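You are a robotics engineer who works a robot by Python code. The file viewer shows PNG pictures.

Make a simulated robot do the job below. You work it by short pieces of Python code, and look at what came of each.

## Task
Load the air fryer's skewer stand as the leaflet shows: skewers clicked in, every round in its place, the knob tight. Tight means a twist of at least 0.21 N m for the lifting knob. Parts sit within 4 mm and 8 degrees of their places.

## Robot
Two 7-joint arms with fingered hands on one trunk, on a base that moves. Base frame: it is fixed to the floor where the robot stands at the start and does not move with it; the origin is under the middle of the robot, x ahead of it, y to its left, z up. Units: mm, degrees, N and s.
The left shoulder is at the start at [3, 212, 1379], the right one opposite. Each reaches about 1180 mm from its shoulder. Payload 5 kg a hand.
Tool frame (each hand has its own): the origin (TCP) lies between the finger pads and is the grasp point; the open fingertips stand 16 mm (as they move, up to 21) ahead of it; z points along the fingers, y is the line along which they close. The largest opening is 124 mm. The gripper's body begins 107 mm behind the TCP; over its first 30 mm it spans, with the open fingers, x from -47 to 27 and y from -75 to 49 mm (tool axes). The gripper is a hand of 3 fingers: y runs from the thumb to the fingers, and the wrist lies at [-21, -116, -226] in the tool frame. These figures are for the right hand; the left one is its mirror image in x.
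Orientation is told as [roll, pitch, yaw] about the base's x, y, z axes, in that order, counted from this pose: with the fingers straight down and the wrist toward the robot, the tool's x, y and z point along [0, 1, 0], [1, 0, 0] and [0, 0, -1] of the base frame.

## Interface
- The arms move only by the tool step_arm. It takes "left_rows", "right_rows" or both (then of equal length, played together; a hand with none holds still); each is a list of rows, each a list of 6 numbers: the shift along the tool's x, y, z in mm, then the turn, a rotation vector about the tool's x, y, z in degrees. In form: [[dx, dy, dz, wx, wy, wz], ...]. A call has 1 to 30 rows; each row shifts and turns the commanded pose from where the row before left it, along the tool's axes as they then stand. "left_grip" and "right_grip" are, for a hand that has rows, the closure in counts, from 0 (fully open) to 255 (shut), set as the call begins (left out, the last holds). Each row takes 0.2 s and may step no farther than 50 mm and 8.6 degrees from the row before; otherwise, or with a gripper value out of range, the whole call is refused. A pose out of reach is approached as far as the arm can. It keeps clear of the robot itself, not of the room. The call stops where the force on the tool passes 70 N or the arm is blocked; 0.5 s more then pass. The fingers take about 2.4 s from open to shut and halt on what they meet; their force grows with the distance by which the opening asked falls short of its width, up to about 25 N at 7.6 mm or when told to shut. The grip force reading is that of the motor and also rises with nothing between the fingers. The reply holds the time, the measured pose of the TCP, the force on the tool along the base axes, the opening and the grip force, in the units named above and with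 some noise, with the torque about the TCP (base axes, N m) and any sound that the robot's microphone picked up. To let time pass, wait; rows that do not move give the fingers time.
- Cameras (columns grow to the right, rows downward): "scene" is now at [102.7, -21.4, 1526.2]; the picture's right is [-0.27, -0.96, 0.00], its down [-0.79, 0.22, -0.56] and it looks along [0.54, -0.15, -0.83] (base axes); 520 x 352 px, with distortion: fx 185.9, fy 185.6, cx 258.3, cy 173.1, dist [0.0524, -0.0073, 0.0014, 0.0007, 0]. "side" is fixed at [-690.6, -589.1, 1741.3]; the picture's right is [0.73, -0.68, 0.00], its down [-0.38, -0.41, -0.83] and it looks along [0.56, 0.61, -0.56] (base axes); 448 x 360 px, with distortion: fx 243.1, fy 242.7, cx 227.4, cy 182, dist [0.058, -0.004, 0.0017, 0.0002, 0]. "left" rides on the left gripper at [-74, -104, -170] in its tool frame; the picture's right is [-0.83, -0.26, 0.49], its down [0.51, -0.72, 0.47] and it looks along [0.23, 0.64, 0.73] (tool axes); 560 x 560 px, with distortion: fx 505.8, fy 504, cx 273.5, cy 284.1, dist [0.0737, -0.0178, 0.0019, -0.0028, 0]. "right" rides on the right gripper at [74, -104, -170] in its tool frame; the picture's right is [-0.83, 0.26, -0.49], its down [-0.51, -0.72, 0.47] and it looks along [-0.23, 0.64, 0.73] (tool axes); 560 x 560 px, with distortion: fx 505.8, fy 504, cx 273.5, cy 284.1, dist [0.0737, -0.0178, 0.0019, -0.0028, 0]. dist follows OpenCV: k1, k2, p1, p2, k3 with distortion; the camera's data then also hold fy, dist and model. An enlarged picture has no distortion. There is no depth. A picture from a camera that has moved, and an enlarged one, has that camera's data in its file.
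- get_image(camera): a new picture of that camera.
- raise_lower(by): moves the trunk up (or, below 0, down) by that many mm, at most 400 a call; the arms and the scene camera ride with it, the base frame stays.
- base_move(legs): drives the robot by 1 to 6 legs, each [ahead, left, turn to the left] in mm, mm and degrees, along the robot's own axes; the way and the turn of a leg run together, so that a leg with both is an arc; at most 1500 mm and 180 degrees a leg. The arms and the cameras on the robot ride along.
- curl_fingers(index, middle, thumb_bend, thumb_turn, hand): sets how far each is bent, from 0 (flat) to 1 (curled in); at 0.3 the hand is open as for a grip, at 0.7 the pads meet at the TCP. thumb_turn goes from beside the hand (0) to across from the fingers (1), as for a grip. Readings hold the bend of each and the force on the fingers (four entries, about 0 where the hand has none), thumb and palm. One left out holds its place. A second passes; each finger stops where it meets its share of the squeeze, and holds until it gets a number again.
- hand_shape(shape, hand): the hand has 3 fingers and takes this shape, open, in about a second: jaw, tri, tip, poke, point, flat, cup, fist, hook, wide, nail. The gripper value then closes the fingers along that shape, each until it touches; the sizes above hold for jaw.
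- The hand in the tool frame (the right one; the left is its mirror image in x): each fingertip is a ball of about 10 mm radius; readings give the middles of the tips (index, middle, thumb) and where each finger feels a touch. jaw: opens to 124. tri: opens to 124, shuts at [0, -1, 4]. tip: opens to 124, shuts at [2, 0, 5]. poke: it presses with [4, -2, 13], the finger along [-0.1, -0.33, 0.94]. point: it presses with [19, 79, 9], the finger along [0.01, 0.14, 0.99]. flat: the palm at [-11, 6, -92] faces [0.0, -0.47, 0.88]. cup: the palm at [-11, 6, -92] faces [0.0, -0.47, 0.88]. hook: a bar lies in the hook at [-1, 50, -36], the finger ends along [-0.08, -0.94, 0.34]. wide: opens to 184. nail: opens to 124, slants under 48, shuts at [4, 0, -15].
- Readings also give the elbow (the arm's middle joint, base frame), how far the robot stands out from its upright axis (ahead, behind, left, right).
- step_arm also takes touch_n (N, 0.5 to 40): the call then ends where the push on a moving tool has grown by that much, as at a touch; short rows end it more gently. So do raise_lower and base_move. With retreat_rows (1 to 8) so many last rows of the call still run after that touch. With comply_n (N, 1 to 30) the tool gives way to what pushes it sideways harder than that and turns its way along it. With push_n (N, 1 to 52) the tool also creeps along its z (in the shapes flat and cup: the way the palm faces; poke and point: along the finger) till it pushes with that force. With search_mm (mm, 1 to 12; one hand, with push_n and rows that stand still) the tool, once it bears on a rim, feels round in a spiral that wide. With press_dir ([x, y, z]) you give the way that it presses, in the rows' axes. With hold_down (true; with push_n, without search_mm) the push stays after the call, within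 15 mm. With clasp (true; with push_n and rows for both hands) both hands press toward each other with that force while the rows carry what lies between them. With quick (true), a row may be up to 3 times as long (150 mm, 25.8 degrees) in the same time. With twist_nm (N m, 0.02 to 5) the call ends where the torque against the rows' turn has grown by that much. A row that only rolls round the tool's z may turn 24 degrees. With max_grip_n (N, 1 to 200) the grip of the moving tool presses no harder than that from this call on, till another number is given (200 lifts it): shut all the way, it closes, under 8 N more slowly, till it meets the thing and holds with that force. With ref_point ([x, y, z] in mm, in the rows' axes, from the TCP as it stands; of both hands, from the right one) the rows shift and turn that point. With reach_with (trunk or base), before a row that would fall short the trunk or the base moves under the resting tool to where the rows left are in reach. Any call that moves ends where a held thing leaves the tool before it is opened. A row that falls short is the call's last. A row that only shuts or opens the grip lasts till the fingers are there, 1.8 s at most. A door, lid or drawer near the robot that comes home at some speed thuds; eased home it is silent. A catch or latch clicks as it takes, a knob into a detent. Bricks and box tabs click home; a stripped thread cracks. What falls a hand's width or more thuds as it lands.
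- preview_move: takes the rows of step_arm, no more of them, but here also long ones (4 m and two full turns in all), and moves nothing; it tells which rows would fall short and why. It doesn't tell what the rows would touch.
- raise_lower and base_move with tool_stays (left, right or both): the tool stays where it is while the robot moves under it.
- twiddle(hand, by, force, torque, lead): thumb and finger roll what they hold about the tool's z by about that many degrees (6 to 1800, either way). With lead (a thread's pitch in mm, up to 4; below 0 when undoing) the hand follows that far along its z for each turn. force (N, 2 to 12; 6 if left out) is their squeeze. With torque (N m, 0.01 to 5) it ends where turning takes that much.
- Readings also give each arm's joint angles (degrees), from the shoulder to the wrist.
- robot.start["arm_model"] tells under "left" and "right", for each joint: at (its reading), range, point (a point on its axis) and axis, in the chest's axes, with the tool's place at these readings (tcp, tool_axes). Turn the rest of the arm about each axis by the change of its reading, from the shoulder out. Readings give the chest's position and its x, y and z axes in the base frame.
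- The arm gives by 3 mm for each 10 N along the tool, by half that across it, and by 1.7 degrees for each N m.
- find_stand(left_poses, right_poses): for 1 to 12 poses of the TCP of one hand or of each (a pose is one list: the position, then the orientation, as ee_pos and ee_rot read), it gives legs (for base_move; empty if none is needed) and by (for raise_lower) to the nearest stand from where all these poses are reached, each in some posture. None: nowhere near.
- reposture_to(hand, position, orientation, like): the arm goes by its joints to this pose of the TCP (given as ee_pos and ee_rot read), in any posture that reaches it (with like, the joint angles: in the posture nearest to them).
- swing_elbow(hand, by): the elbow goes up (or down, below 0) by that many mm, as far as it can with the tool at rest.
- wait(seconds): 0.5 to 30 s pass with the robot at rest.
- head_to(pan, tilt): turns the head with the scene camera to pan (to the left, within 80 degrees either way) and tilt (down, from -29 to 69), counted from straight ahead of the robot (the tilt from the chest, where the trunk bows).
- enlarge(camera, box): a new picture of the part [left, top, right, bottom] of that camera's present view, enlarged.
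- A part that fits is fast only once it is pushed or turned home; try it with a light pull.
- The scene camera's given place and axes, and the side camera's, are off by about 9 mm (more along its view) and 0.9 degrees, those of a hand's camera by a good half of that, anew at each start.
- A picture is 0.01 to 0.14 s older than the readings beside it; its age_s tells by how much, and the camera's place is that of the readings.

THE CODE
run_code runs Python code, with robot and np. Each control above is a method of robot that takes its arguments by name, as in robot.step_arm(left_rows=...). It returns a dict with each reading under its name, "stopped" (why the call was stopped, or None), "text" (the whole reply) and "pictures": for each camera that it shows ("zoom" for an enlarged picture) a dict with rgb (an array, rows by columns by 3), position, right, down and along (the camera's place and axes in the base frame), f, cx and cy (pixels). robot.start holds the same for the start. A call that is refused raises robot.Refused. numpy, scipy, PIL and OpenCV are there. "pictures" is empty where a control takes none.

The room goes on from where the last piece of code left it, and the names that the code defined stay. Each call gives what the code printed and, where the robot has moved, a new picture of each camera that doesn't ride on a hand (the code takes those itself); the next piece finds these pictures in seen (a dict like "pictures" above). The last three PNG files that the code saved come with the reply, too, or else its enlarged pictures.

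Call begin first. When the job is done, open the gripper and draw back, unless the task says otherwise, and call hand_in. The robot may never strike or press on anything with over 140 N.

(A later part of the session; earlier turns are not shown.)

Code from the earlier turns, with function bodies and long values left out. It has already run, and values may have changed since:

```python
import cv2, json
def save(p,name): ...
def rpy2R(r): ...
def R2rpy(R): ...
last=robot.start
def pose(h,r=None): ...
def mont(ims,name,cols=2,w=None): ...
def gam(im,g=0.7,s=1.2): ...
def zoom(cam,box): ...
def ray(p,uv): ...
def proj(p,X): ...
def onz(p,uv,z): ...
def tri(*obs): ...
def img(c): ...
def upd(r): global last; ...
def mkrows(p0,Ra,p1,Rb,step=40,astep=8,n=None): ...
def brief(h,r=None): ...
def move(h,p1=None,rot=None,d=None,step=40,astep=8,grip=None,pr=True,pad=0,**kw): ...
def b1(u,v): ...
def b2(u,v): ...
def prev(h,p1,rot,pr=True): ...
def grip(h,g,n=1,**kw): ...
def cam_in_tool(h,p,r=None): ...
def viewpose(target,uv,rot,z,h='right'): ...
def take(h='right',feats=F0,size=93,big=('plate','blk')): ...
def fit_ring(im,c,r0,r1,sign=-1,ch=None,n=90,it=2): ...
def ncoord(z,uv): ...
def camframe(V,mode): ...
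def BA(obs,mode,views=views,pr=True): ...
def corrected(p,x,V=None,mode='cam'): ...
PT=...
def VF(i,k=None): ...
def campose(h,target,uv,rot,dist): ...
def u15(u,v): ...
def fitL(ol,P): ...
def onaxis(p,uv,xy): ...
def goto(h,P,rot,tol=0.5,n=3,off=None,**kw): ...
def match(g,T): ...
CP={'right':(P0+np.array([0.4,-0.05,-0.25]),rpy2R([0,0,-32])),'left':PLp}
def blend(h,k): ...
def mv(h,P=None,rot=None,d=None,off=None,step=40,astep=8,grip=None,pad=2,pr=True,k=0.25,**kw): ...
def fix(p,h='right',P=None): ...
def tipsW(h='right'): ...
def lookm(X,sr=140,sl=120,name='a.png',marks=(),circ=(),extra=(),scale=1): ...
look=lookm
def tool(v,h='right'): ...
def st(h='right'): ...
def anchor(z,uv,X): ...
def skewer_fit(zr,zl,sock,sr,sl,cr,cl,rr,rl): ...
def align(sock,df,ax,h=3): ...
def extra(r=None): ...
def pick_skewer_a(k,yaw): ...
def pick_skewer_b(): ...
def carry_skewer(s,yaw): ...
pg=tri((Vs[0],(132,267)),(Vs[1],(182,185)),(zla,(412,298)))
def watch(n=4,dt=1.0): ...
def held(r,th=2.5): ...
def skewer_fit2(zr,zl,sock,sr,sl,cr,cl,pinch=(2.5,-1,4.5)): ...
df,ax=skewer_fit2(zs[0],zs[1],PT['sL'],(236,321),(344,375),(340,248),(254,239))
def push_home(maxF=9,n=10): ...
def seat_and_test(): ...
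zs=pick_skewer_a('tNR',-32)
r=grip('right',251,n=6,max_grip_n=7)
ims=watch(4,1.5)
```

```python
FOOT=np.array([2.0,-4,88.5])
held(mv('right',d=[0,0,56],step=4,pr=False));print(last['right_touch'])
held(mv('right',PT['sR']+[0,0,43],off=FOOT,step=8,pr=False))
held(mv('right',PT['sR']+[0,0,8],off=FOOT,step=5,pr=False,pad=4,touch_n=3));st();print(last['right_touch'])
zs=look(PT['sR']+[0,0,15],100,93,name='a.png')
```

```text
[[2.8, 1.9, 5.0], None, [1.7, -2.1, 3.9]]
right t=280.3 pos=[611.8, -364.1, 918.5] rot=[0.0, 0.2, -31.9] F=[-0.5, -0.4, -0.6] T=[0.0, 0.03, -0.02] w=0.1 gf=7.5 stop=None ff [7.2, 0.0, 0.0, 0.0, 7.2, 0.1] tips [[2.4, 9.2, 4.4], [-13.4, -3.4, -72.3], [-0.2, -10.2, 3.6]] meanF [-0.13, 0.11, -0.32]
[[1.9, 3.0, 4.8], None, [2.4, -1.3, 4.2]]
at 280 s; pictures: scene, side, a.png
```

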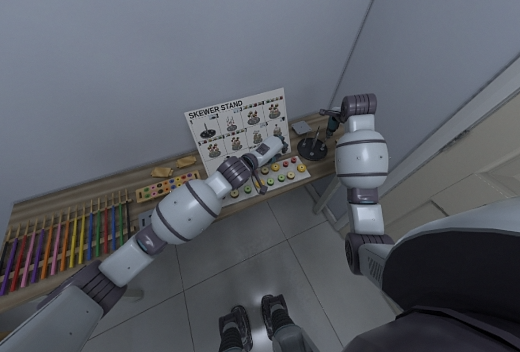

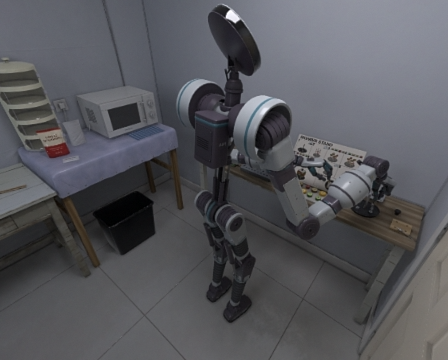

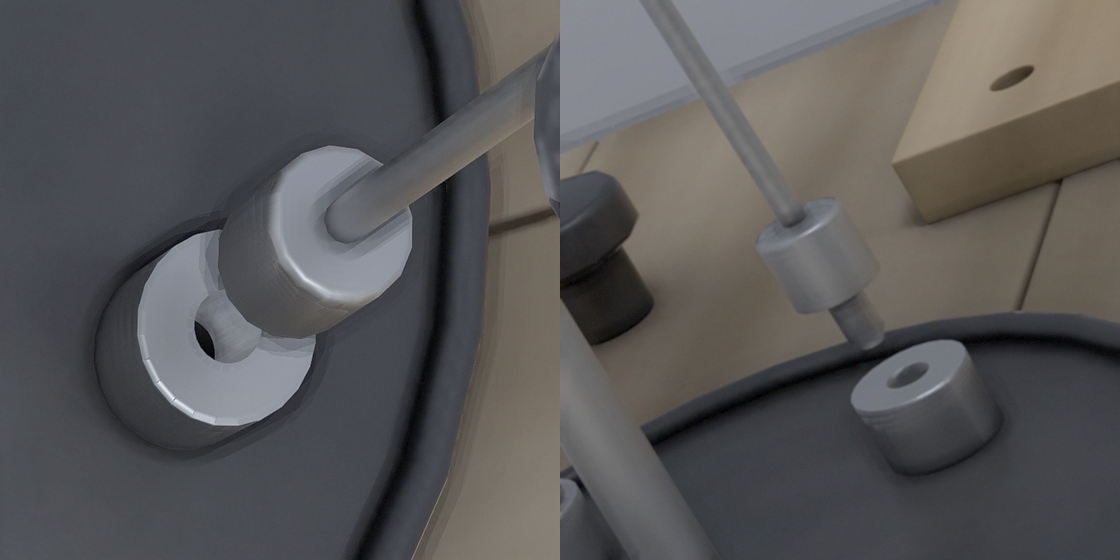

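```python
df,ax=skewer_fit2(zs[0],zs[1],PT['sR'],(227,328),(348,375),(344,224),(236,221),pinch=(1.7,0,4.5))
off=align(PT['sR'],df,ax,h=4);print(off);held(upd(robot.wait(seconds=0.5)))
zs=look(PT['sR']+[0,0,15],100,93,name='a.png')
```

```text
collar top [ 2.92  0.23 29.01] [0.1, 0.1] L 63.04609449995522 tilt deg [ 1.34 -1.69] foot [2.44 0.85 8.32] anchors [ 0.89  0.66 -0.14] [ 1.29 -0.27  2.09] foot in left [305.26 336.32]
[ 3.8  -2.36 88.33]
at 282 s; pictures: scene, side, a.png
```

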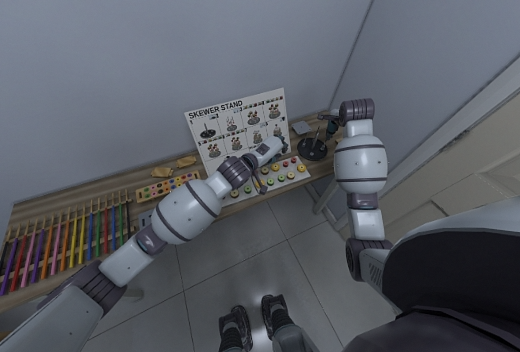

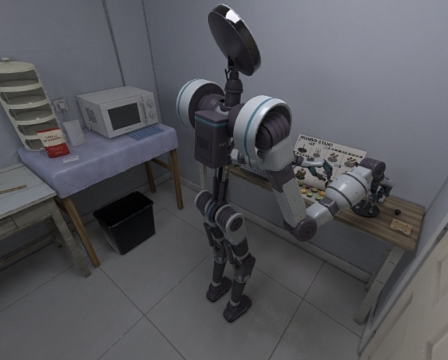

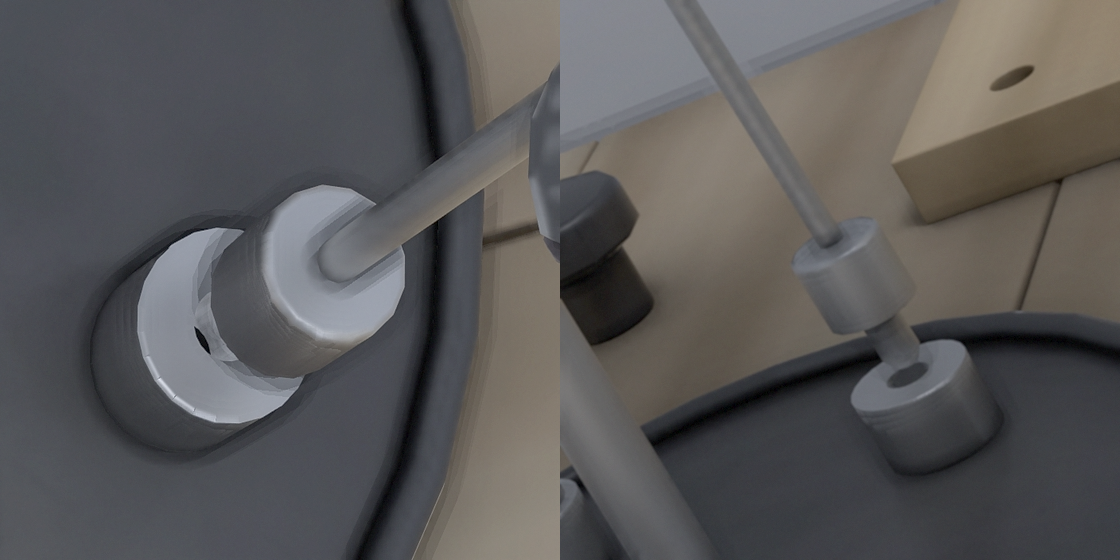

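```python
df,ax=skewer_fit2(zs[0],zs[1],PT['sR'],(226,326),(348,375),(337,263),(271,241),pinch=(1.7,0,4.5))
mv('right',d=[-df[0],-df[1],0],k=0,pr=False)
r=mv('right',d=[0,0,-df[2]-7],step=1,touch_n=2,k=0,pr=False);st()
if not r['stopped'] and push_home(): seat_and_test()
zs=look(PT['sR']+[0,0,25],140,120,name='a.png')
```

```text
collar top [-0.47  0.15 24.38] [0.1, 0.1] L 63.255322725855926 tilt deg [-0.07 -0.1 ] foot [-0.45  0.18  3.68] anchors [ 0.34  0.69 -0.25] [ 1.29 -0.27  2.09] foot in left [338.88 355.09]
right t=285.4 pos=[608.0, -362.6, 903.2] rot=[-0.7, -2.1, -32.0] F=[0.2, 0.9, -0.3] T=[0.02, 0.02, 0.0] w=0.1 gf=7.5 stop=None ff [7.2, 0.1, 0.0, 0.1, 7.3, 0.0] tips [[2.4, 9.2, 4.4], [-13.4, -3.4, -72.3], [-0.2, -10.2, 3.6]] meanF [-0.14, 0.11, 0.01]
[607.6, -362.8, 902.3] [0.01, 0.09, -0.52] [7.3, 0.0, 0.1, 0.1, 7.2, 0.1] None
[609.0, -362.6, 901.7] [0.04, 0.35, 0.83] [7.4, 0.0, 0.0, 0.0, 7.3, 0.0] None
[608.8, -362.5, 901.5] [-0.07, -0.06, 2.39] [7.6, 0.0, 0.0, 0.0, 7.8, 0.0] None
  >> heard: snap
[607.7, -363.3, 900.6] [-0.86, 0.37, 3.71] [6.8, 0.1, 0.0, 0.0, 8.7, 0.0] snap
[608.0, -363.4, 900.2] [-2.04, 0.51, 5.82] [6.7, 0.0, 0.0, 0.0, 8.9, 0.0] None
[607.7, -363.4, 900.7] [-2.57, 0.29, 2.8] [5.8, 0.2, 0.0, 0.0, 8.3, 0.1] None
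[609.4, -362.2, 900.7] [-1.5, -0.17, 0.0] [5.9, 0.0, 0.1, 0.0, 7.2, 0.0] None
[609.3, -362.2, 901.2] [-1.13, 0.47, -2.07] [5.6, 0.0, 0.0, 0.0, 6.8, 0.0] None
right t=298.4 pos=[607.7, -363.1, 900.2] rot=[-0.7, -2.1, -32.0] F=[0.6, -0.6, -0.3] T=[-0.03, 0.0, 0.01] w=19.8 gf=0.0 stop=None ff [0.0, 0.0, 0.1, 0.0, 0.0, 0.0] tips [[1.3, 19.3, 5.3], [-13.2, -5.2, -57.3], [1.4, -21.0, 3.6]] meanF [-0.48, 0.17, 0.25]
at 298 s; pictures: scene, side, a.png
```

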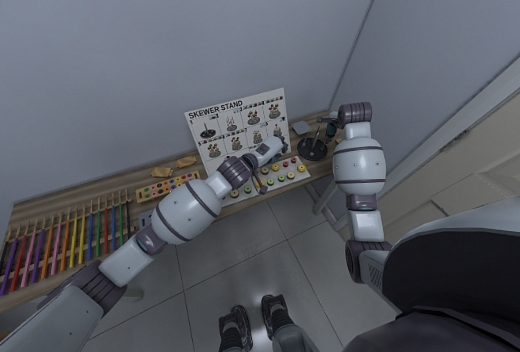

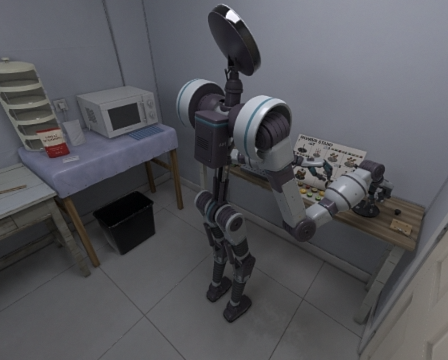

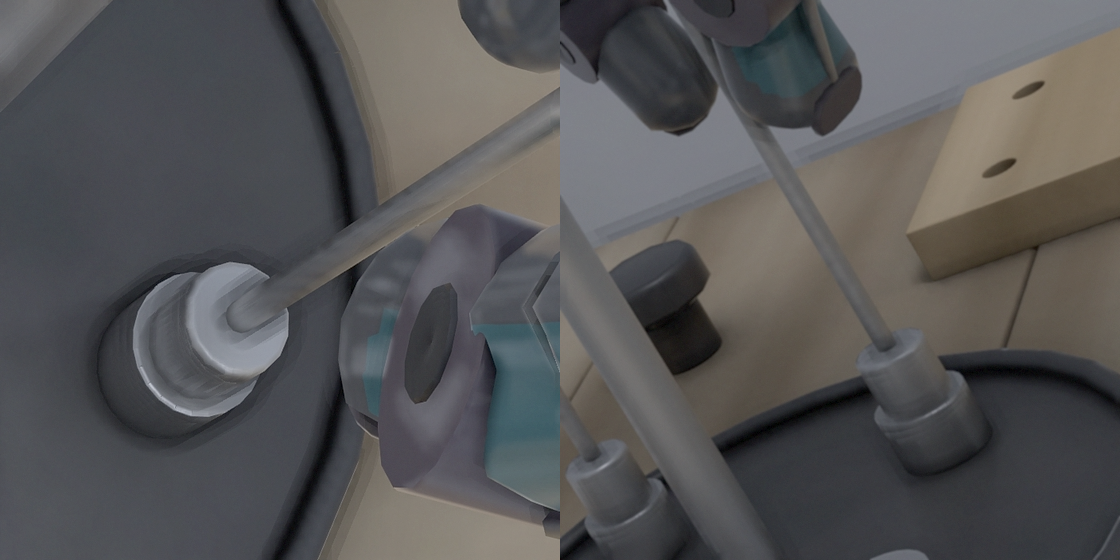

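```python
mv('right',d=[0,0,55],step=12,pr=False)
grip('right',195,n=5)
AXf=np.array([-0.089,-0.9618,-0.259]);COL=pg[0]+15.5*AXf;print(COL)
Gc=[1.5,0,4.5]
mv('right',[560,-450,950],[0,-5,-15],pr=False,step=25)
r=mv('right',COL+[0,0,60],[0,-12,-5],off=Gc,step=20,pr=False);print(r['stands out'],r['right_elbow'])
r=mv('right',COL+[0,0,28],off=Gc,step=8,touch_n=3,pad=4);print(r['stands out'],r['right_elbow'])
zs=look(COL+[0,0,10],140,93,marks=[pg[0],COL,pg[0]+20.7*AXf,pg[0]+50*AXf])
```

```text
[ 572.47 -516.81  822.14]
[622.0, 260.0, 432.0, 731.0] [43.1, -309.7, 969.4]
right t=306.9 pos=[571.4, -517.8, 855.2] rot=[-0.3, -12.0, -4.9] F=[-0.2, 0.1, 0.2] T=[0.0, -0.02, -0.02] w=27.2 gf=0.0 stop=None 
[622.0, 260.0, 432.0, 733.0] [37.0, -300.6, 966.0]
at 307 s; pictures: scene, side, a.png
```

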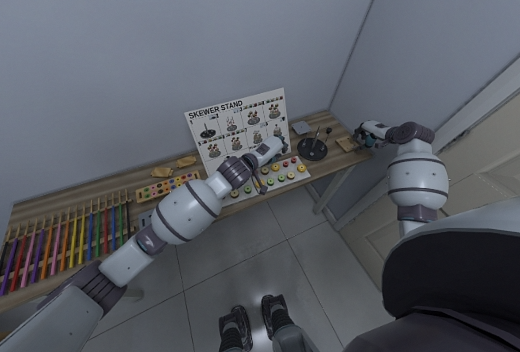

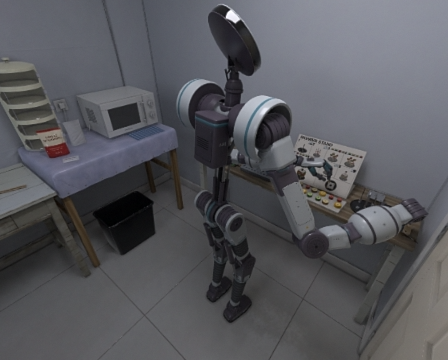

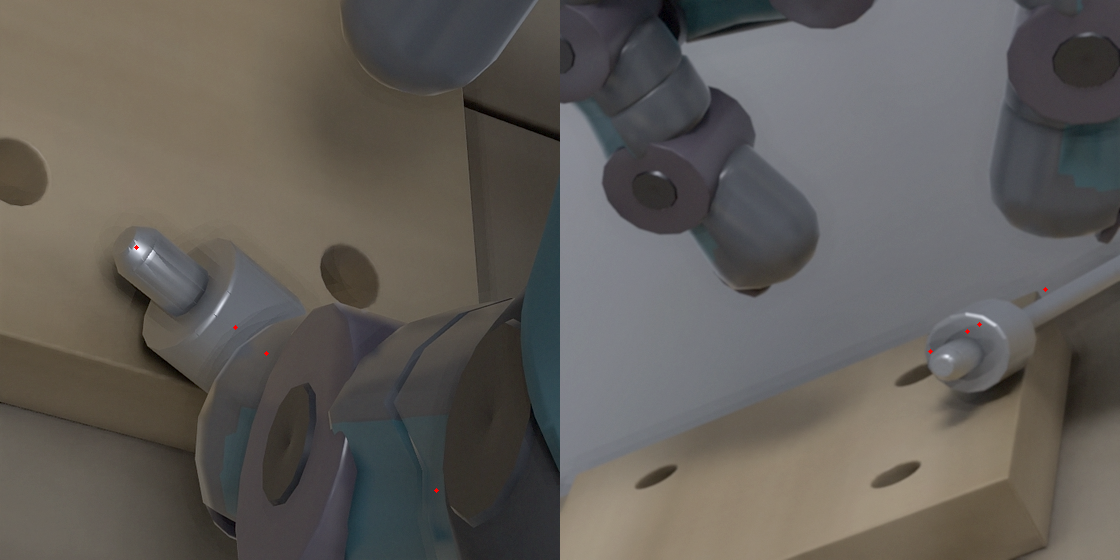

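```python
COL=COL+[0,0.8,0]
r=mv('right',COL+[0,0,7],off=Gc,step=3,touch_n=2,pad=4,pr=False);st()
zs=look(COL+[0,0,5],140,93,marks=[COL],name='a.png')
```

```text
right t=309.5 pos=[571.4, -517.7, 832.9] rot=[-0.3, -12.0, -4.9] F=[-0.5, 0.6, 0.3] T=[0.02, 0.04, -0.01] w=27.2 gf=0.1 stop=None ff [0.1, 0.0, 0.1, 0.0, 0.0, 0.0] tips [[0.5, 23.9, 4.8], [-12.5, -3.9, -56.8], [0.2, -24.9, 3.5]] meanF [0.06, 0.03, 0.0]
at 310 s; pictures: scene, side, a.png
```

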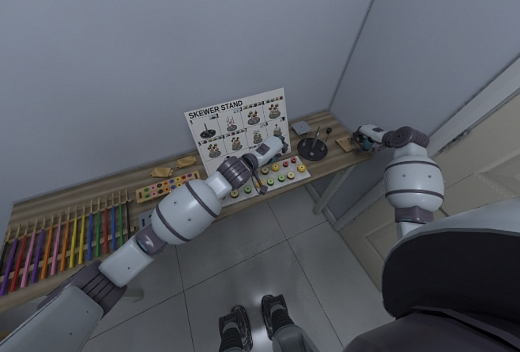

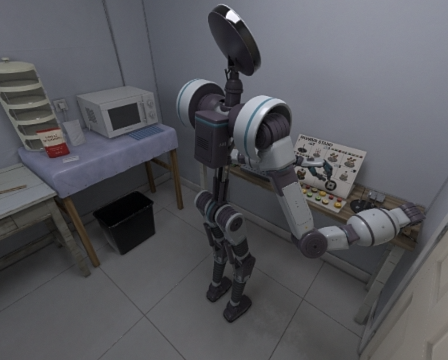

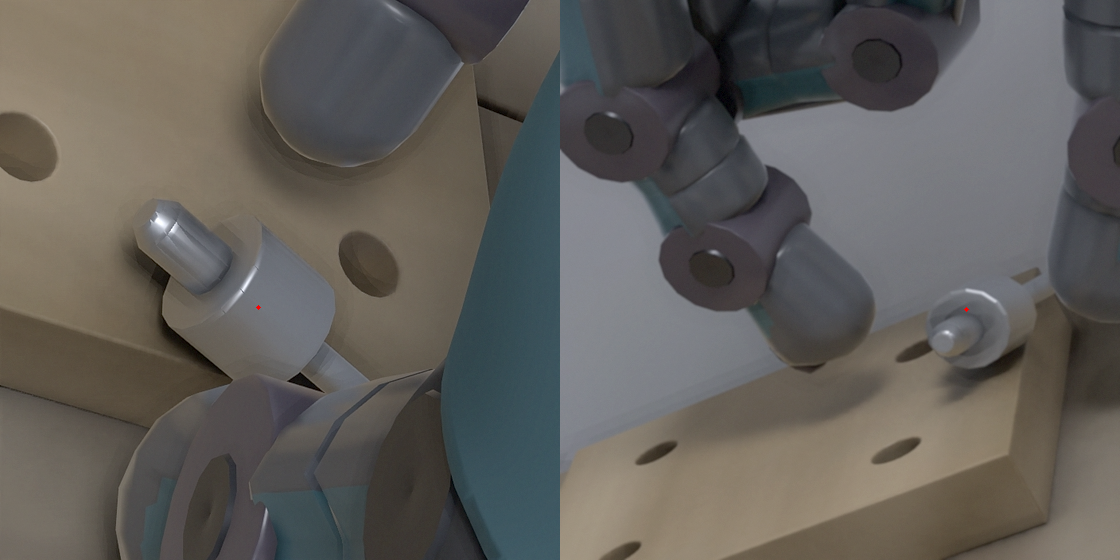

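```python
COL=COL+[0,0.8,0]
r=mv('right',COL+[0,0,0.5],off=Gc,step=1,touch_n=1.5,pad=4,pr=False);st();print(extra())
zs=look(COL+[0,0,5],140,93,marks=[COL],name='a.png')
```

```text
right t=311.9 pos=[572.1, -518.4, 827.3] rot=[-0.3, -12.0, -4.9] F=[-0.9, -1.0, -0.5] T=[0.0, 0.03, 0.03] w=27.2 gf=0.1 stop=None ff [0.0, 0.0, 0.0, 0.0, 0.1, 0.1] tips [[0.5, 23.9, 4.8], [-12.5, -3.9, -56.8], [0.2, -24.9, 3.5]] meanF [0.26, -0.03, -0.27]
{}
at 312 s; pictures: scene, side, a.png
```

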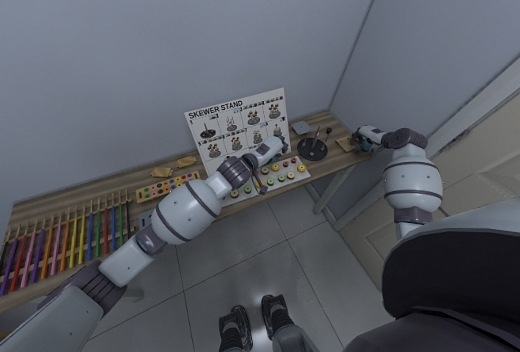

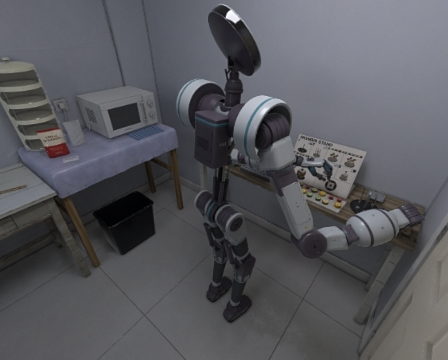

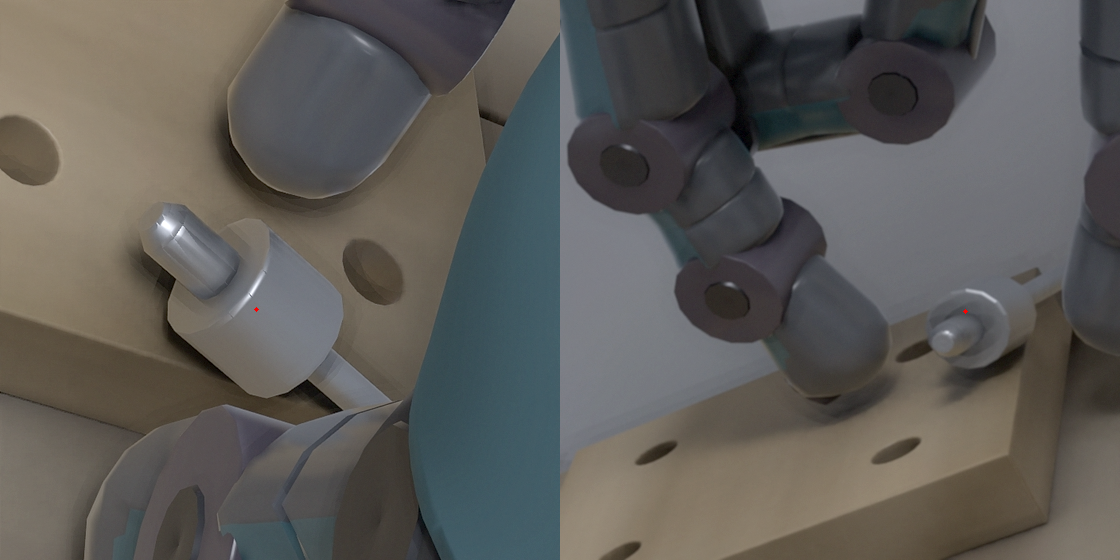

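```python
r=mv('right',d=[0,0,-1],step=1,touch_n=1.5,pad=2,pr=False,k=0);st()
r=grip('right',240,n=8,max_grip_n=7);st();print(extra())
zs=look(COL+[0,0,5],140,93,marks=[COL],name='a.png')
```

```text
right t=312.7 pos=[572.1, -516.8, 826.0] rot=[-0.3, -12.0, -4.9] F=[0.6, -0.7, -0.1] T=[-0.02, 0.02, 0.01] w=27.2 gf=0.1 stop=None ff [0.0, 0.0, 0.1, 0.1, 0.0, 0.0] tips [[0.5, 23.9, 4.8], [-12.5, -3.9, -56.8], [0.2, -24.9, 3.5]] meanF [0.0, 0.03, 0.26]
right t=315.3 pos=[572.3, -517.3, 828.1] rot=[-0.4, -12.1, -5.0] F=[0.2, -0.2, 3.1] T=[0.0, -0.06, 0.0] w=9.4 gf=7.1 stop=None ff [8.3, 0.0, 0.0, 0.0, 6.1, 0.1] tips [[2.8, 13.4, 4.8], [-11.3, -3.0, -71.0], [-0.2, -15.6, 2.8]] meanF [0.39, -0.62, 2.02]
{'right_touch': [[3.6, 9.6, 9.1], None, [0.1, -6.9, 4.9]]}
at 315 s; pictures: scene, side, a.png
```

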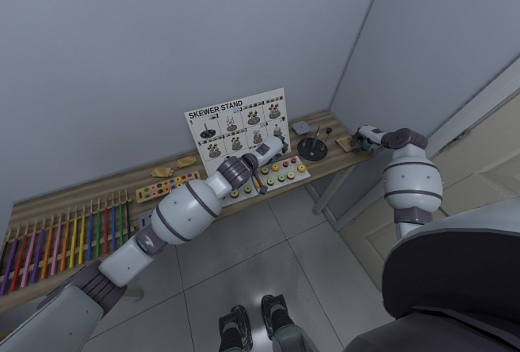

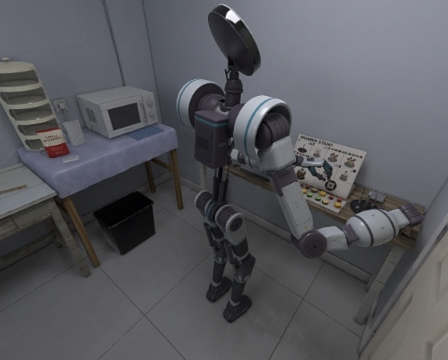

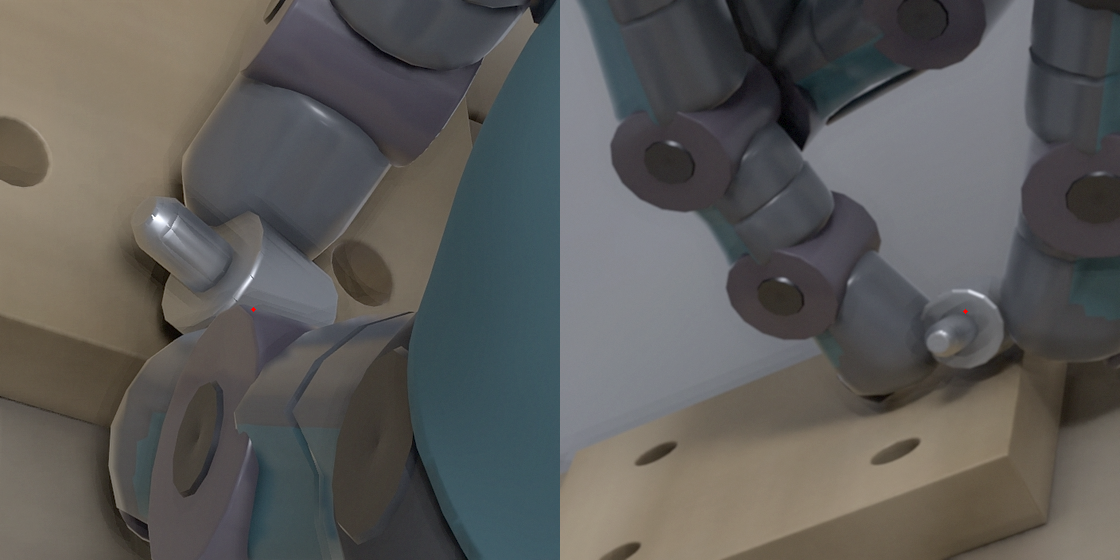

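```python
held(mv('right',d=[0,0.5,6],step=1.5,pr=False,k=0));st();print(extra())
ims=[]
for i in range(2):
    z=zoom('left',[467,190,560,283]);ims.append(gam(z['rgb']));z=zoom('side',[385,205,435,250]);ims.append(gam(z['rgb']))
    held(upd(robot.wait(seconds=3)));print(extra(),last['right_finger forces'])
mont(ims,'a.png')
```

```text
right t=317.2 pos=[572.5, -516.0, 833.0] rot=[-0.3, -12.0, -4.9] F=[-0.1, -0.4, -0.7] T=[0.0, -0.01, -0.01] w=9.5 gf=6.4 stop=None ff [5.3, 0.0, 0.1, 0.1, 5.2, 0.0] tips [[2.8, 13.4, 4.8], [-11.3, -3.0, -71.0], [1.0, -15.5, 3.1]] meanF [-0.01, -0.07, -0.29]
{'right_touch': [[2.9, 7.0, 4.8], None, [0.7, -6.6, 5.3]]}
{'right_touch': [[2.1, 7.4, 3.5], None, [1.4, -7.2, 4.5]]} [5.7, 0.1, 0.1, 0.0, 5.8, 0.0]
{'right_touch': [[2.8, 5.8, 3.9], None, [1.0, -6.8, 6.2]]} [5.8, 0.0, 0.0, 0.0, 5.8, 0.0]
at 323 s; pictures: scene, side, a.png
```

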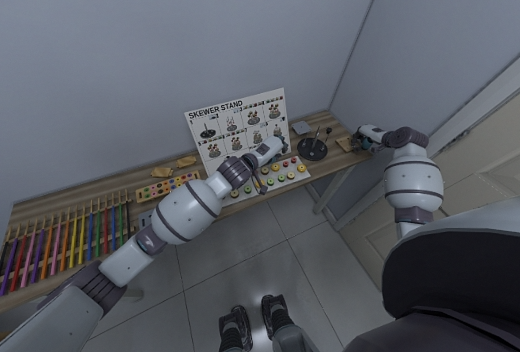

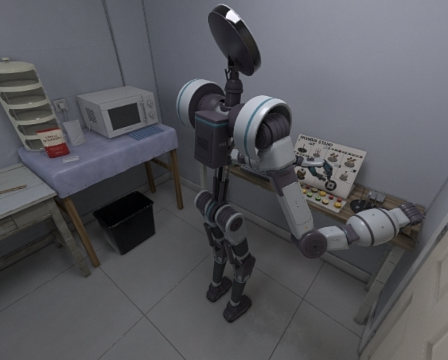

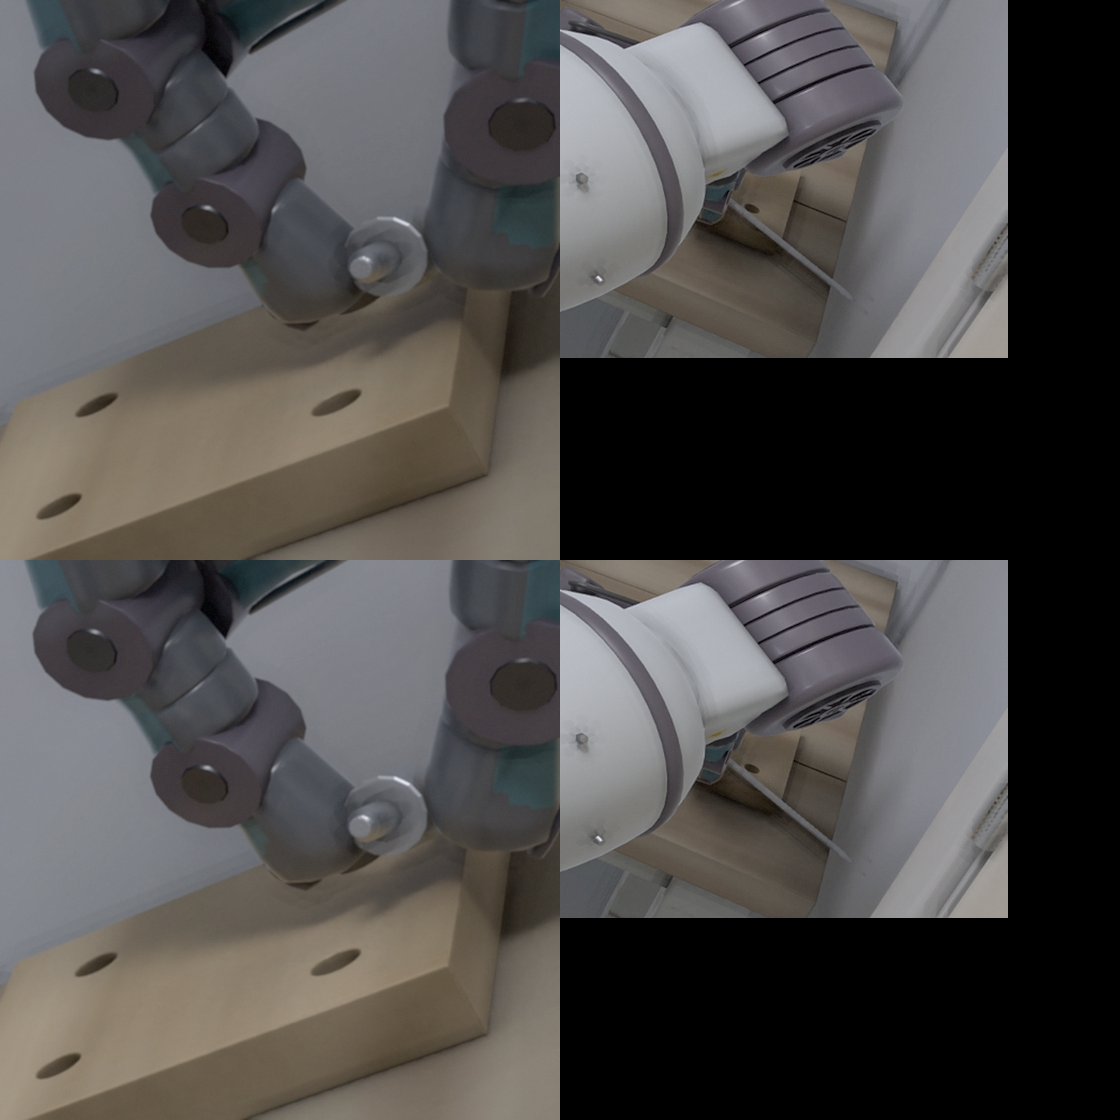

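```python
Gc=np.array([1.8,0,4.7])
rod=CP['right'][1].T@AXf;print('rod in tool',rod)
def colW(): return CP['right'][0]+CP['right'][1]@Gc
held(mv('right',colW()+[0,3,24],off=Gc,step=4,pr=False))
held(mv('right',[610,-455,853],[0,-5,-25],off=Gc,step=6,astep=2,pr=False))
held(mv('right',[652,-440,850],[0,0,-40],off=Gc,step=6,astep=2,pr=False));st();print(extra())
print('tip',colW()+92*CP['right'][1]@rod)
zs=look(colW()+30*CP['right'][1]@rod,260,170,marks=[colW()+s*CP['right'][1]@rod for s in (-15.5,0,40,92)])
```

```text
rod in tool [-0.96 -0.06  0.26]
right t=330.3 pos=[650.6, -442.1, 855.5] rot=[-0.1, -0.3, -39.8] F=[-0.8, 0.0, -0.4] T=[-0.01, 0.0, 0.01] w=10.8 gf=7.0 stop=None ff [6.6, 0.0, 0.0, 0.0, 6.6, 0.0] tips [[2.8, 13.4, 4.8], [-11.3, -3.0, -71.0], [0.0, -15.2, 2.5]] meanF [-0.17, -0.26, -0.26]
{'right_touch': [[2.6, 7.1, 3.8], None, [1.1, -7.2, 4.3]]}
tip [ 590.74 -504.74  826.7 ]
at 330 s; pictures: scene, side, a.png
```

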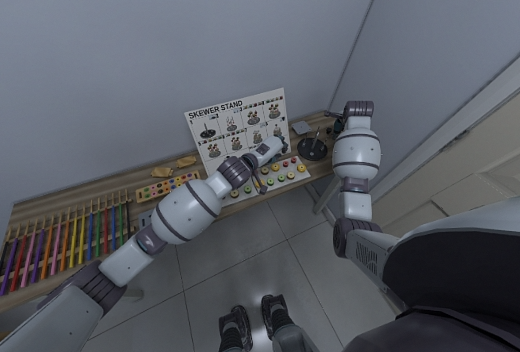

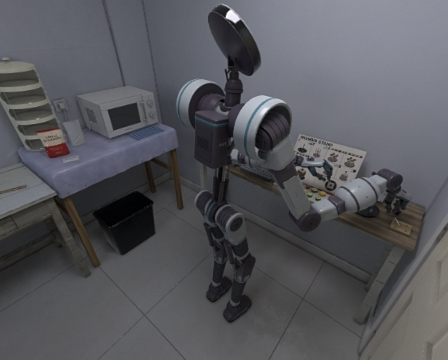

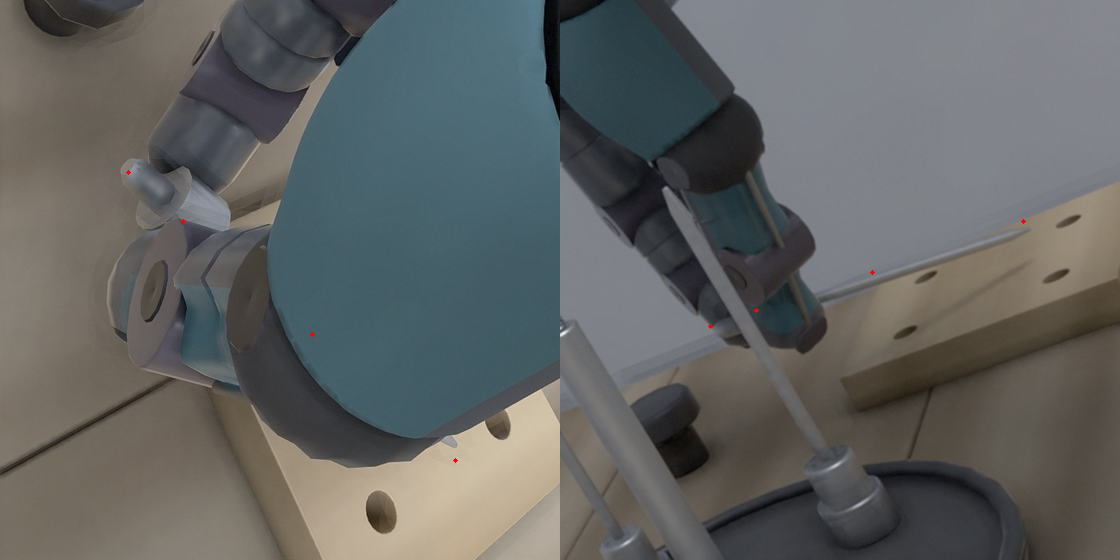

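```python
held(mv('right',[655,-443,826],off=Gc,step=2,pr=False,touch_n=4));st();print(extra())
held(mv('right',[655,-443,822],[12,0,-40],off=Gc,step=2,astep=1.5,pr=False,touch_n=4));st();print(extra())
zs=look(colW()+[-10,-10,0],200,170)
```

```text
right t=333.5 pos=[653.9, -443.5, 830.7] rot=[0.3, 0.1, -39.8] F=[0.2, -0.3, -0.3] T=[-0.01, 0.02, 0.02] w=10.8 gf=7.2 stop=None ff [6.7, 0.0, 0.1, 0.0, 6.7, 0.1] tips [[2.8, 13.4, 4.8], [-11.3, -3.0, -71.0], [0.0, -15.2, 2.5]] meanF [-0.24, 0.38, 0.54]
{'right_touch': [[3.7, 6.6, 3.7], None, [0.3, -6.4, 4.5]]}
right t=335.7 pos=[652.8, -444.7, 826.2] rot=[12.2, 0.0, -40.1] F=[0.1, -0.3, -0.3] T=[0.03, 0.03, 0.03] w=10.6 gf=7.5 stop=None ff [6.4, 0.0, 0.0, 0.1, 6.4, 0.1] tips [[2.8, 13.4, 4.8], [-11.3, -3.0, -71.0], [0.0, -15.2, 2.5]] meanF [-0.57, 0.4, -0.18]
{'right_touch': [[2.7, 7.2, 4.8], None, [1.3, -6.3, 4.4]]}
at 336 s; pictures: scene, side, a.png
```

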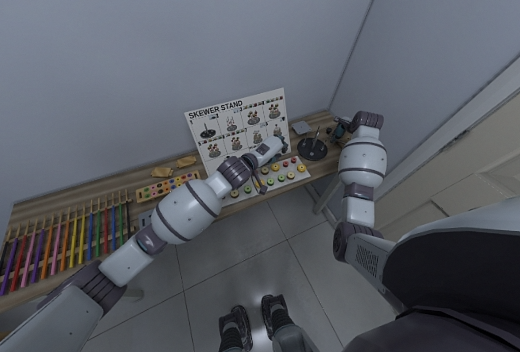

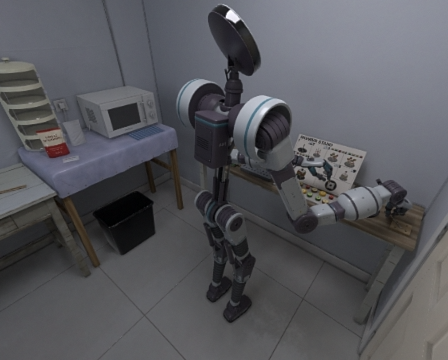

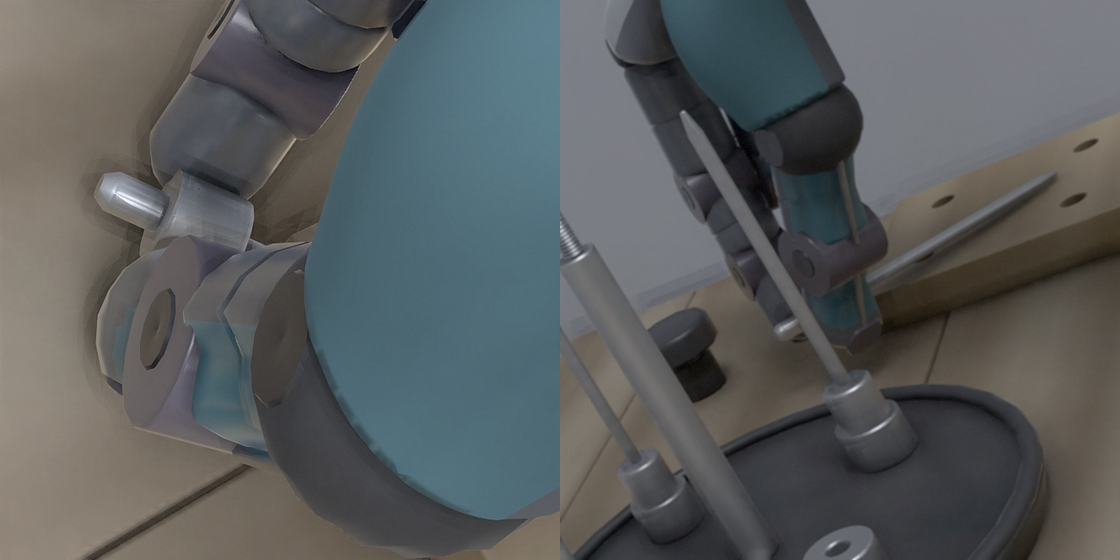

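```python
for th in (26,40):
    r=held(mv('right',[655,-443,821],[th,0,-40],off=Gc,step=2,astep=1.5,pr=False,touch_n=4));st();print(extra(),r['stands out'],r['right_elbow'],r['right_joint angles'])
zs=look(colW()+[-10,-10,0],200,170)
```

```text
right t=338.3 pos=[652.0, -445.8, 823.4] rot=[25.8, -0.1, -40.0] F=[-0.1, 0.8, -0.1] T=[-0.01, 0.0, 0.01] w=10.6 gf=7.3 stop=None ff [6.4, 0.1, 0.0, 0.1, 6.4, 0.1] tips [[2.8, 13.4, 4.8], [-11.3, -3.0, -71.0], [0.8, -15.4, 3.6]] meanF [0.09, 0.49, 0.46]
{'right_touch': [[2.6, 6.8, 4.6], None, [0.5, -6.3, 4.1]]} [690.0, 260.0, 432.0, 683.0] [145.6, -194.0, 939.8] [20.7, 13.2, 36.2, 85.4, 22.8, -65.5, 9.0]
right t=340.9 pos=[651.2, -446.0, 824.2] rot=[39.7, 0.0, -39.9] F=[-0.4, 0.0, -0.7] T=[-0.01, -0.01, -0.02] w=10.5 gf=7.1 stop=None ff [6.4, 0.1, 0.0, 0.1, 6.4, 0.1] tips [[2.8, 13.4, 4.8], [-11.3, -3.0, -71.0], [0.8, -15.4, 3.6]] meanF [-0.73, 0.46, 0.32]
{'right_touch': [[2.2, 7.1, 5.0], None, [1.8, -6.0, 3.7]]} [684.0, 260.0, 432.0, 708.0] [142.8, -191.1, 941.1] [20.7, 12.4, 42.2, 81.6, 37.2, -63.6, 4.0]
at 341 s; pictures: scene, side, a.png
```

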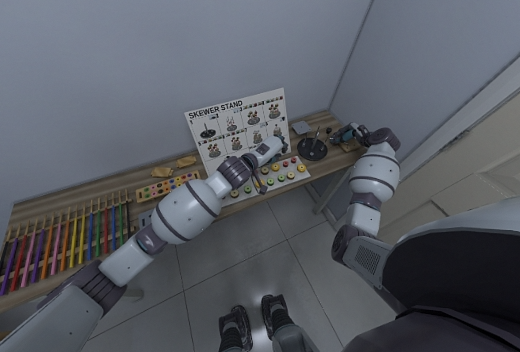

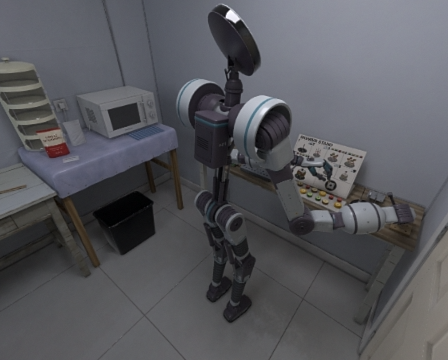

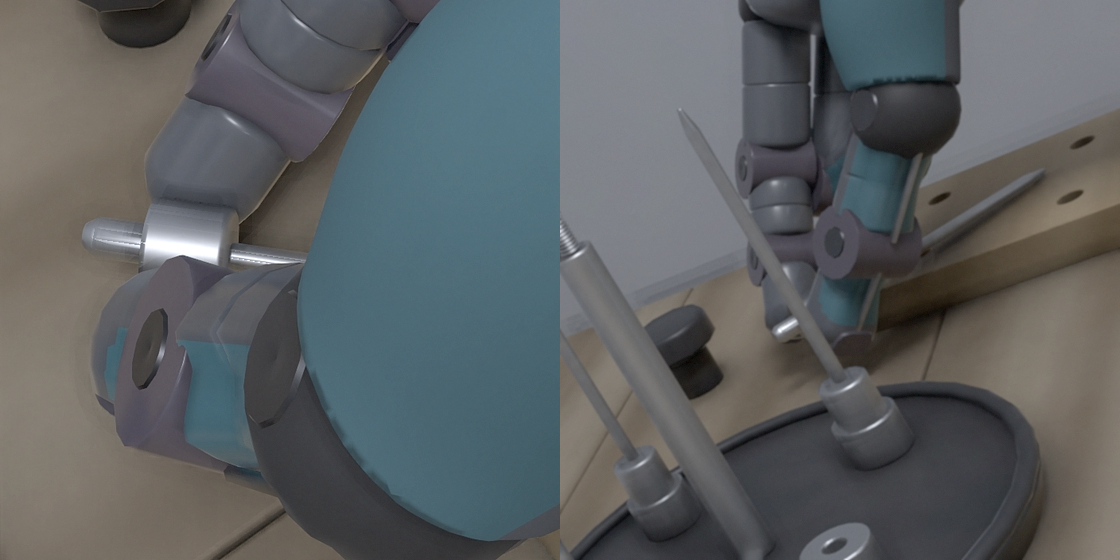

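```python
rod=CP['right'][1].T@(np.array([594,-508,816.5])-colW());rod/=np.linalg.norm(rod);print(rod,np.degrees(np.arctan2(-rod[2],-rod[0])))
held(mv('right',[640,-440,840],[30,0,-40],off=Gc,step=4,astep=2,pr=False))
r=held(mv('right',[590,-450,845],[0,0,-20],off=Gc,step=6,astep=3,pr=False));st();print(extra())
for yaw in (10,30,50):
    R=rpy2R([-53,0,yaw]);prev('right',PT['sN']+[0,0,25]-R@Gc,[-53,0,yaw])
```

```text
[-0.8  -0.06 -0.6 ] 37.10558253091868
right t=346.0 pos=[589.4, -451.1, 849.6] rot=[0.2, -0.1, -19.8] F=[-0.6, 0.0, -0.4] T=[0.02, 0.01, -0.01] w=10.5 gf=7.2 stop=None ff [6.3, 0.0, 0.0, 0.0, 6.3, 0.0] tips [[2.8, 13.4, 4.8], [-11.3, -3.0, -71.0], [-0.8, -15.4, 2.8]] meanF [0.18, 0.32, -0.2]
{'right_touch': [[2.0, 7.2, 4.8], None, [1.4, -5.9, 3.3]]}
[ 593.29 -294.97  850.38] [-53, 0, 10] every row is in reach
[ 592.42 -295.28  850.38] [-53, 0, 30] every row is in reach
[ 591.71 -295.88  850.38] [-53, 0, 50] every row is in reach
at 346 s; pictures: scene, side
```

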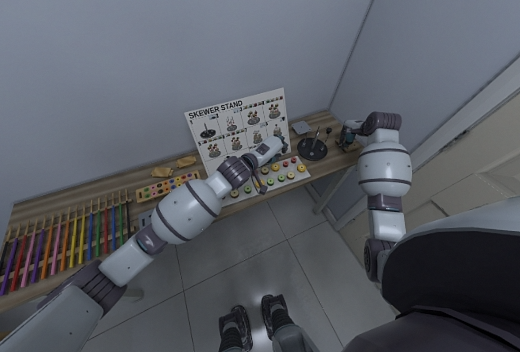

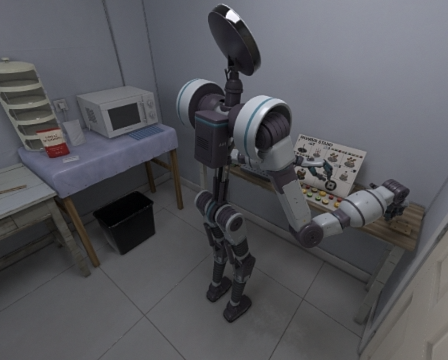

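```python
rotL=[0,-48,-48]
P,c=campose('left',[600,-305,835],(420,300),rotL,420);print(P,c)
prev('left',P,rotL)
r=mv('left',P,rotL,step=20,astep=4,touch_n=5);print(r['left_elbow'])
upd(robot.wait(seconds=0.5));CP['left']=pose('left')
za=zoom('left',[330,200,520,390]);zc=fix(za,'left');im=gam(za['rgb']).copy()
for k,X in PT.items():
    u,v=proj(zc,X);cv2.circle(im,(int(round(u)),int(round(v))),2,(255,0,0),-1)
mont([cv2.resize(im,None,fx=1.5,fy=1.5,interpolation=cv2.INTER_CUBIC),gam(img('left')['rgb'])],'a.png')
```

```text
[516.31 -98.67 880.55] [324.83   1.02 918.88]
[516.31 -98.67 880.55] [0, -48, -48] every row is in reach
left t=350.2 pos=[516.2, -99.0, 882.8] rot=[0.1, -48.1, -47.9] F=[-0.4, 0.2, 0.8] T=[0.02, -0.02, -0.01] w=5.0 gf=0.1 stop=None 
[93.6, 444.9, 916.2]
at 351 s; pictures: scene, side, a.png
```

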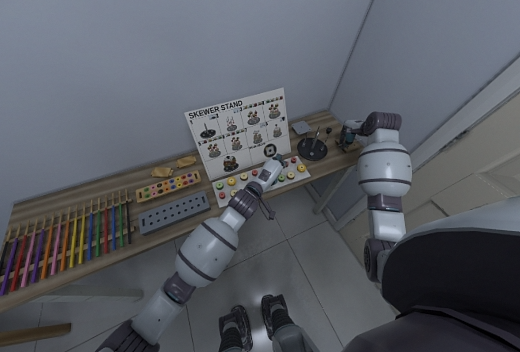

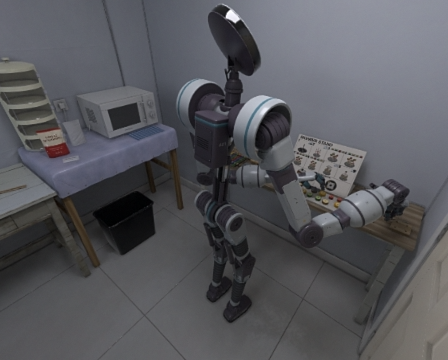

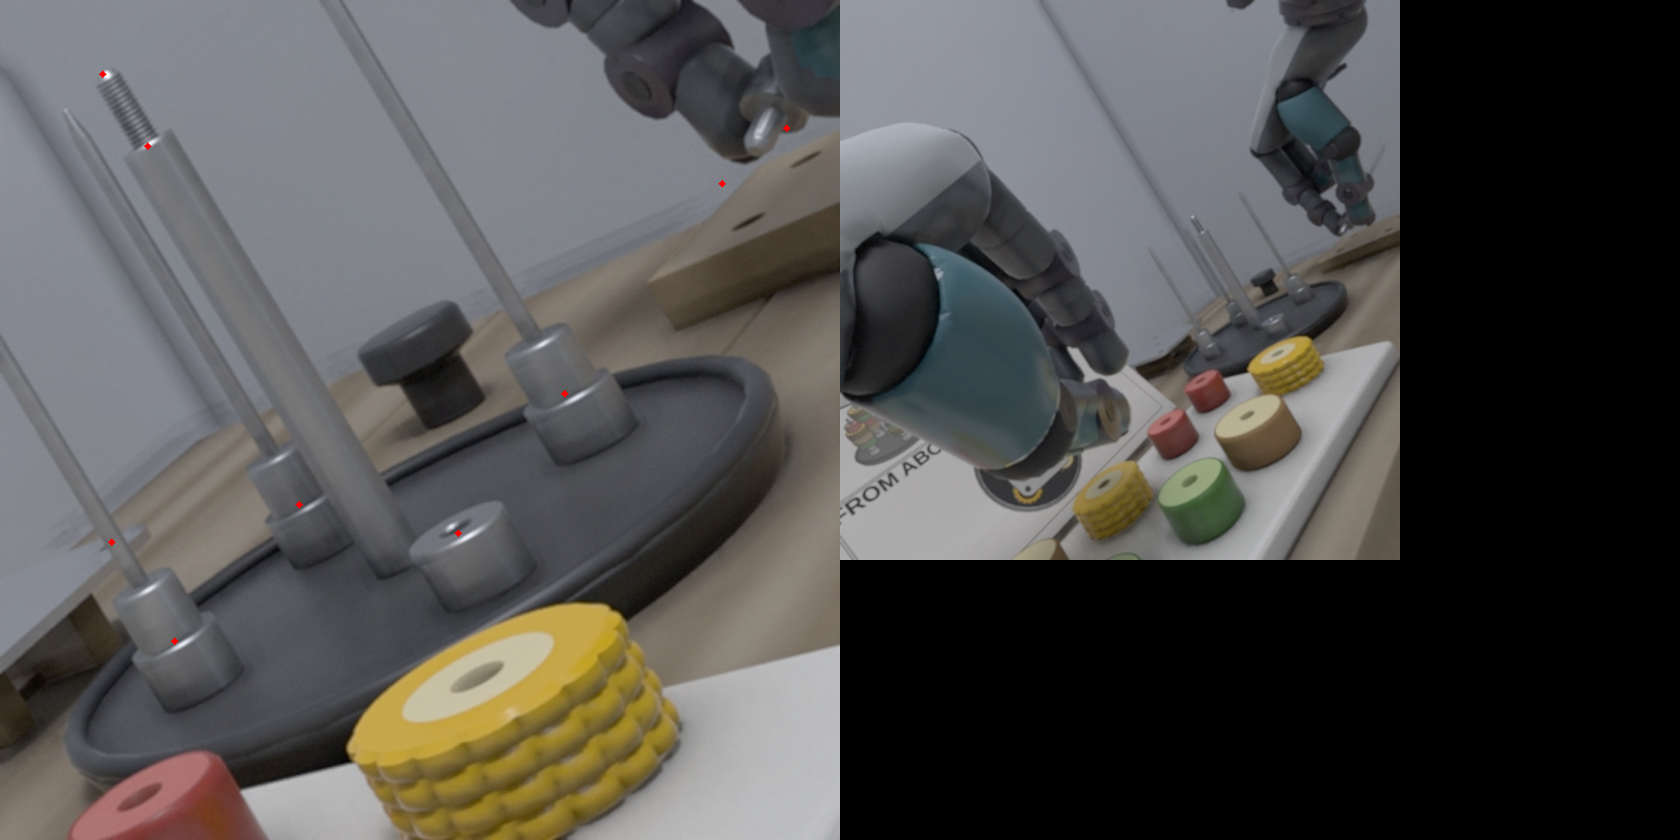

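```python
r=held(mv('right',[535,-400,855],[-20,0,20],off=Gc,step=8,astep=3,pr=False,touch_n=5));print(r['stands out'],r['right_elbow'],r['right_joint angles'])
r=held(mv('right',[545,-320,865],[-53,0,45],off=Gc,step=8,astep=3,pr=False,touch_n=5));print(r['stands out'],r['right_elbow'],r['right_joint angles']);st();print(extra())
zs=look(colW()+[0,0,30],300,200,marks=[colW()+s*CP['right'][1]@rod for s in (-15.5,0,40,92)])
```

```text
[582.0, 260.0, 379.0, 598.0] [-15.2, -317.4, 974.5] [-1.0, 30.5, 19.2, 108.1, 34.8, -66.5, -33.7]
[570.0, 260.0, 379.0, 541.0] [-97.0, -309.0, 980.6] [-12.3, 30.4, 9.5, 117.3, 21.5, -38.7, -53.5]
right t=358.4 pos=[543.4, -317.3, 868.6] rot=[-53.1, -0.1, 45.2] F=[0.0, 1.0, -0.2] T=[0.02, 0.01, -0.02] w=9.8 gf=7.2 stop=None ff [6.1, 0.1, 0.0, 0.1, 6.1, 0.0] tips [[3.2, 12.5, 5.6], [-11.3, -3.0, -71.0], [-0.1, -16.1, 4.1]] meanF [0.13, 0.66, -0.16]
{'right_touch': [[1.9, 6.0, 4.9], None, [0.8, -7.6, 3.8]]}
at 358 s; pictures: scene, side, a.png
```

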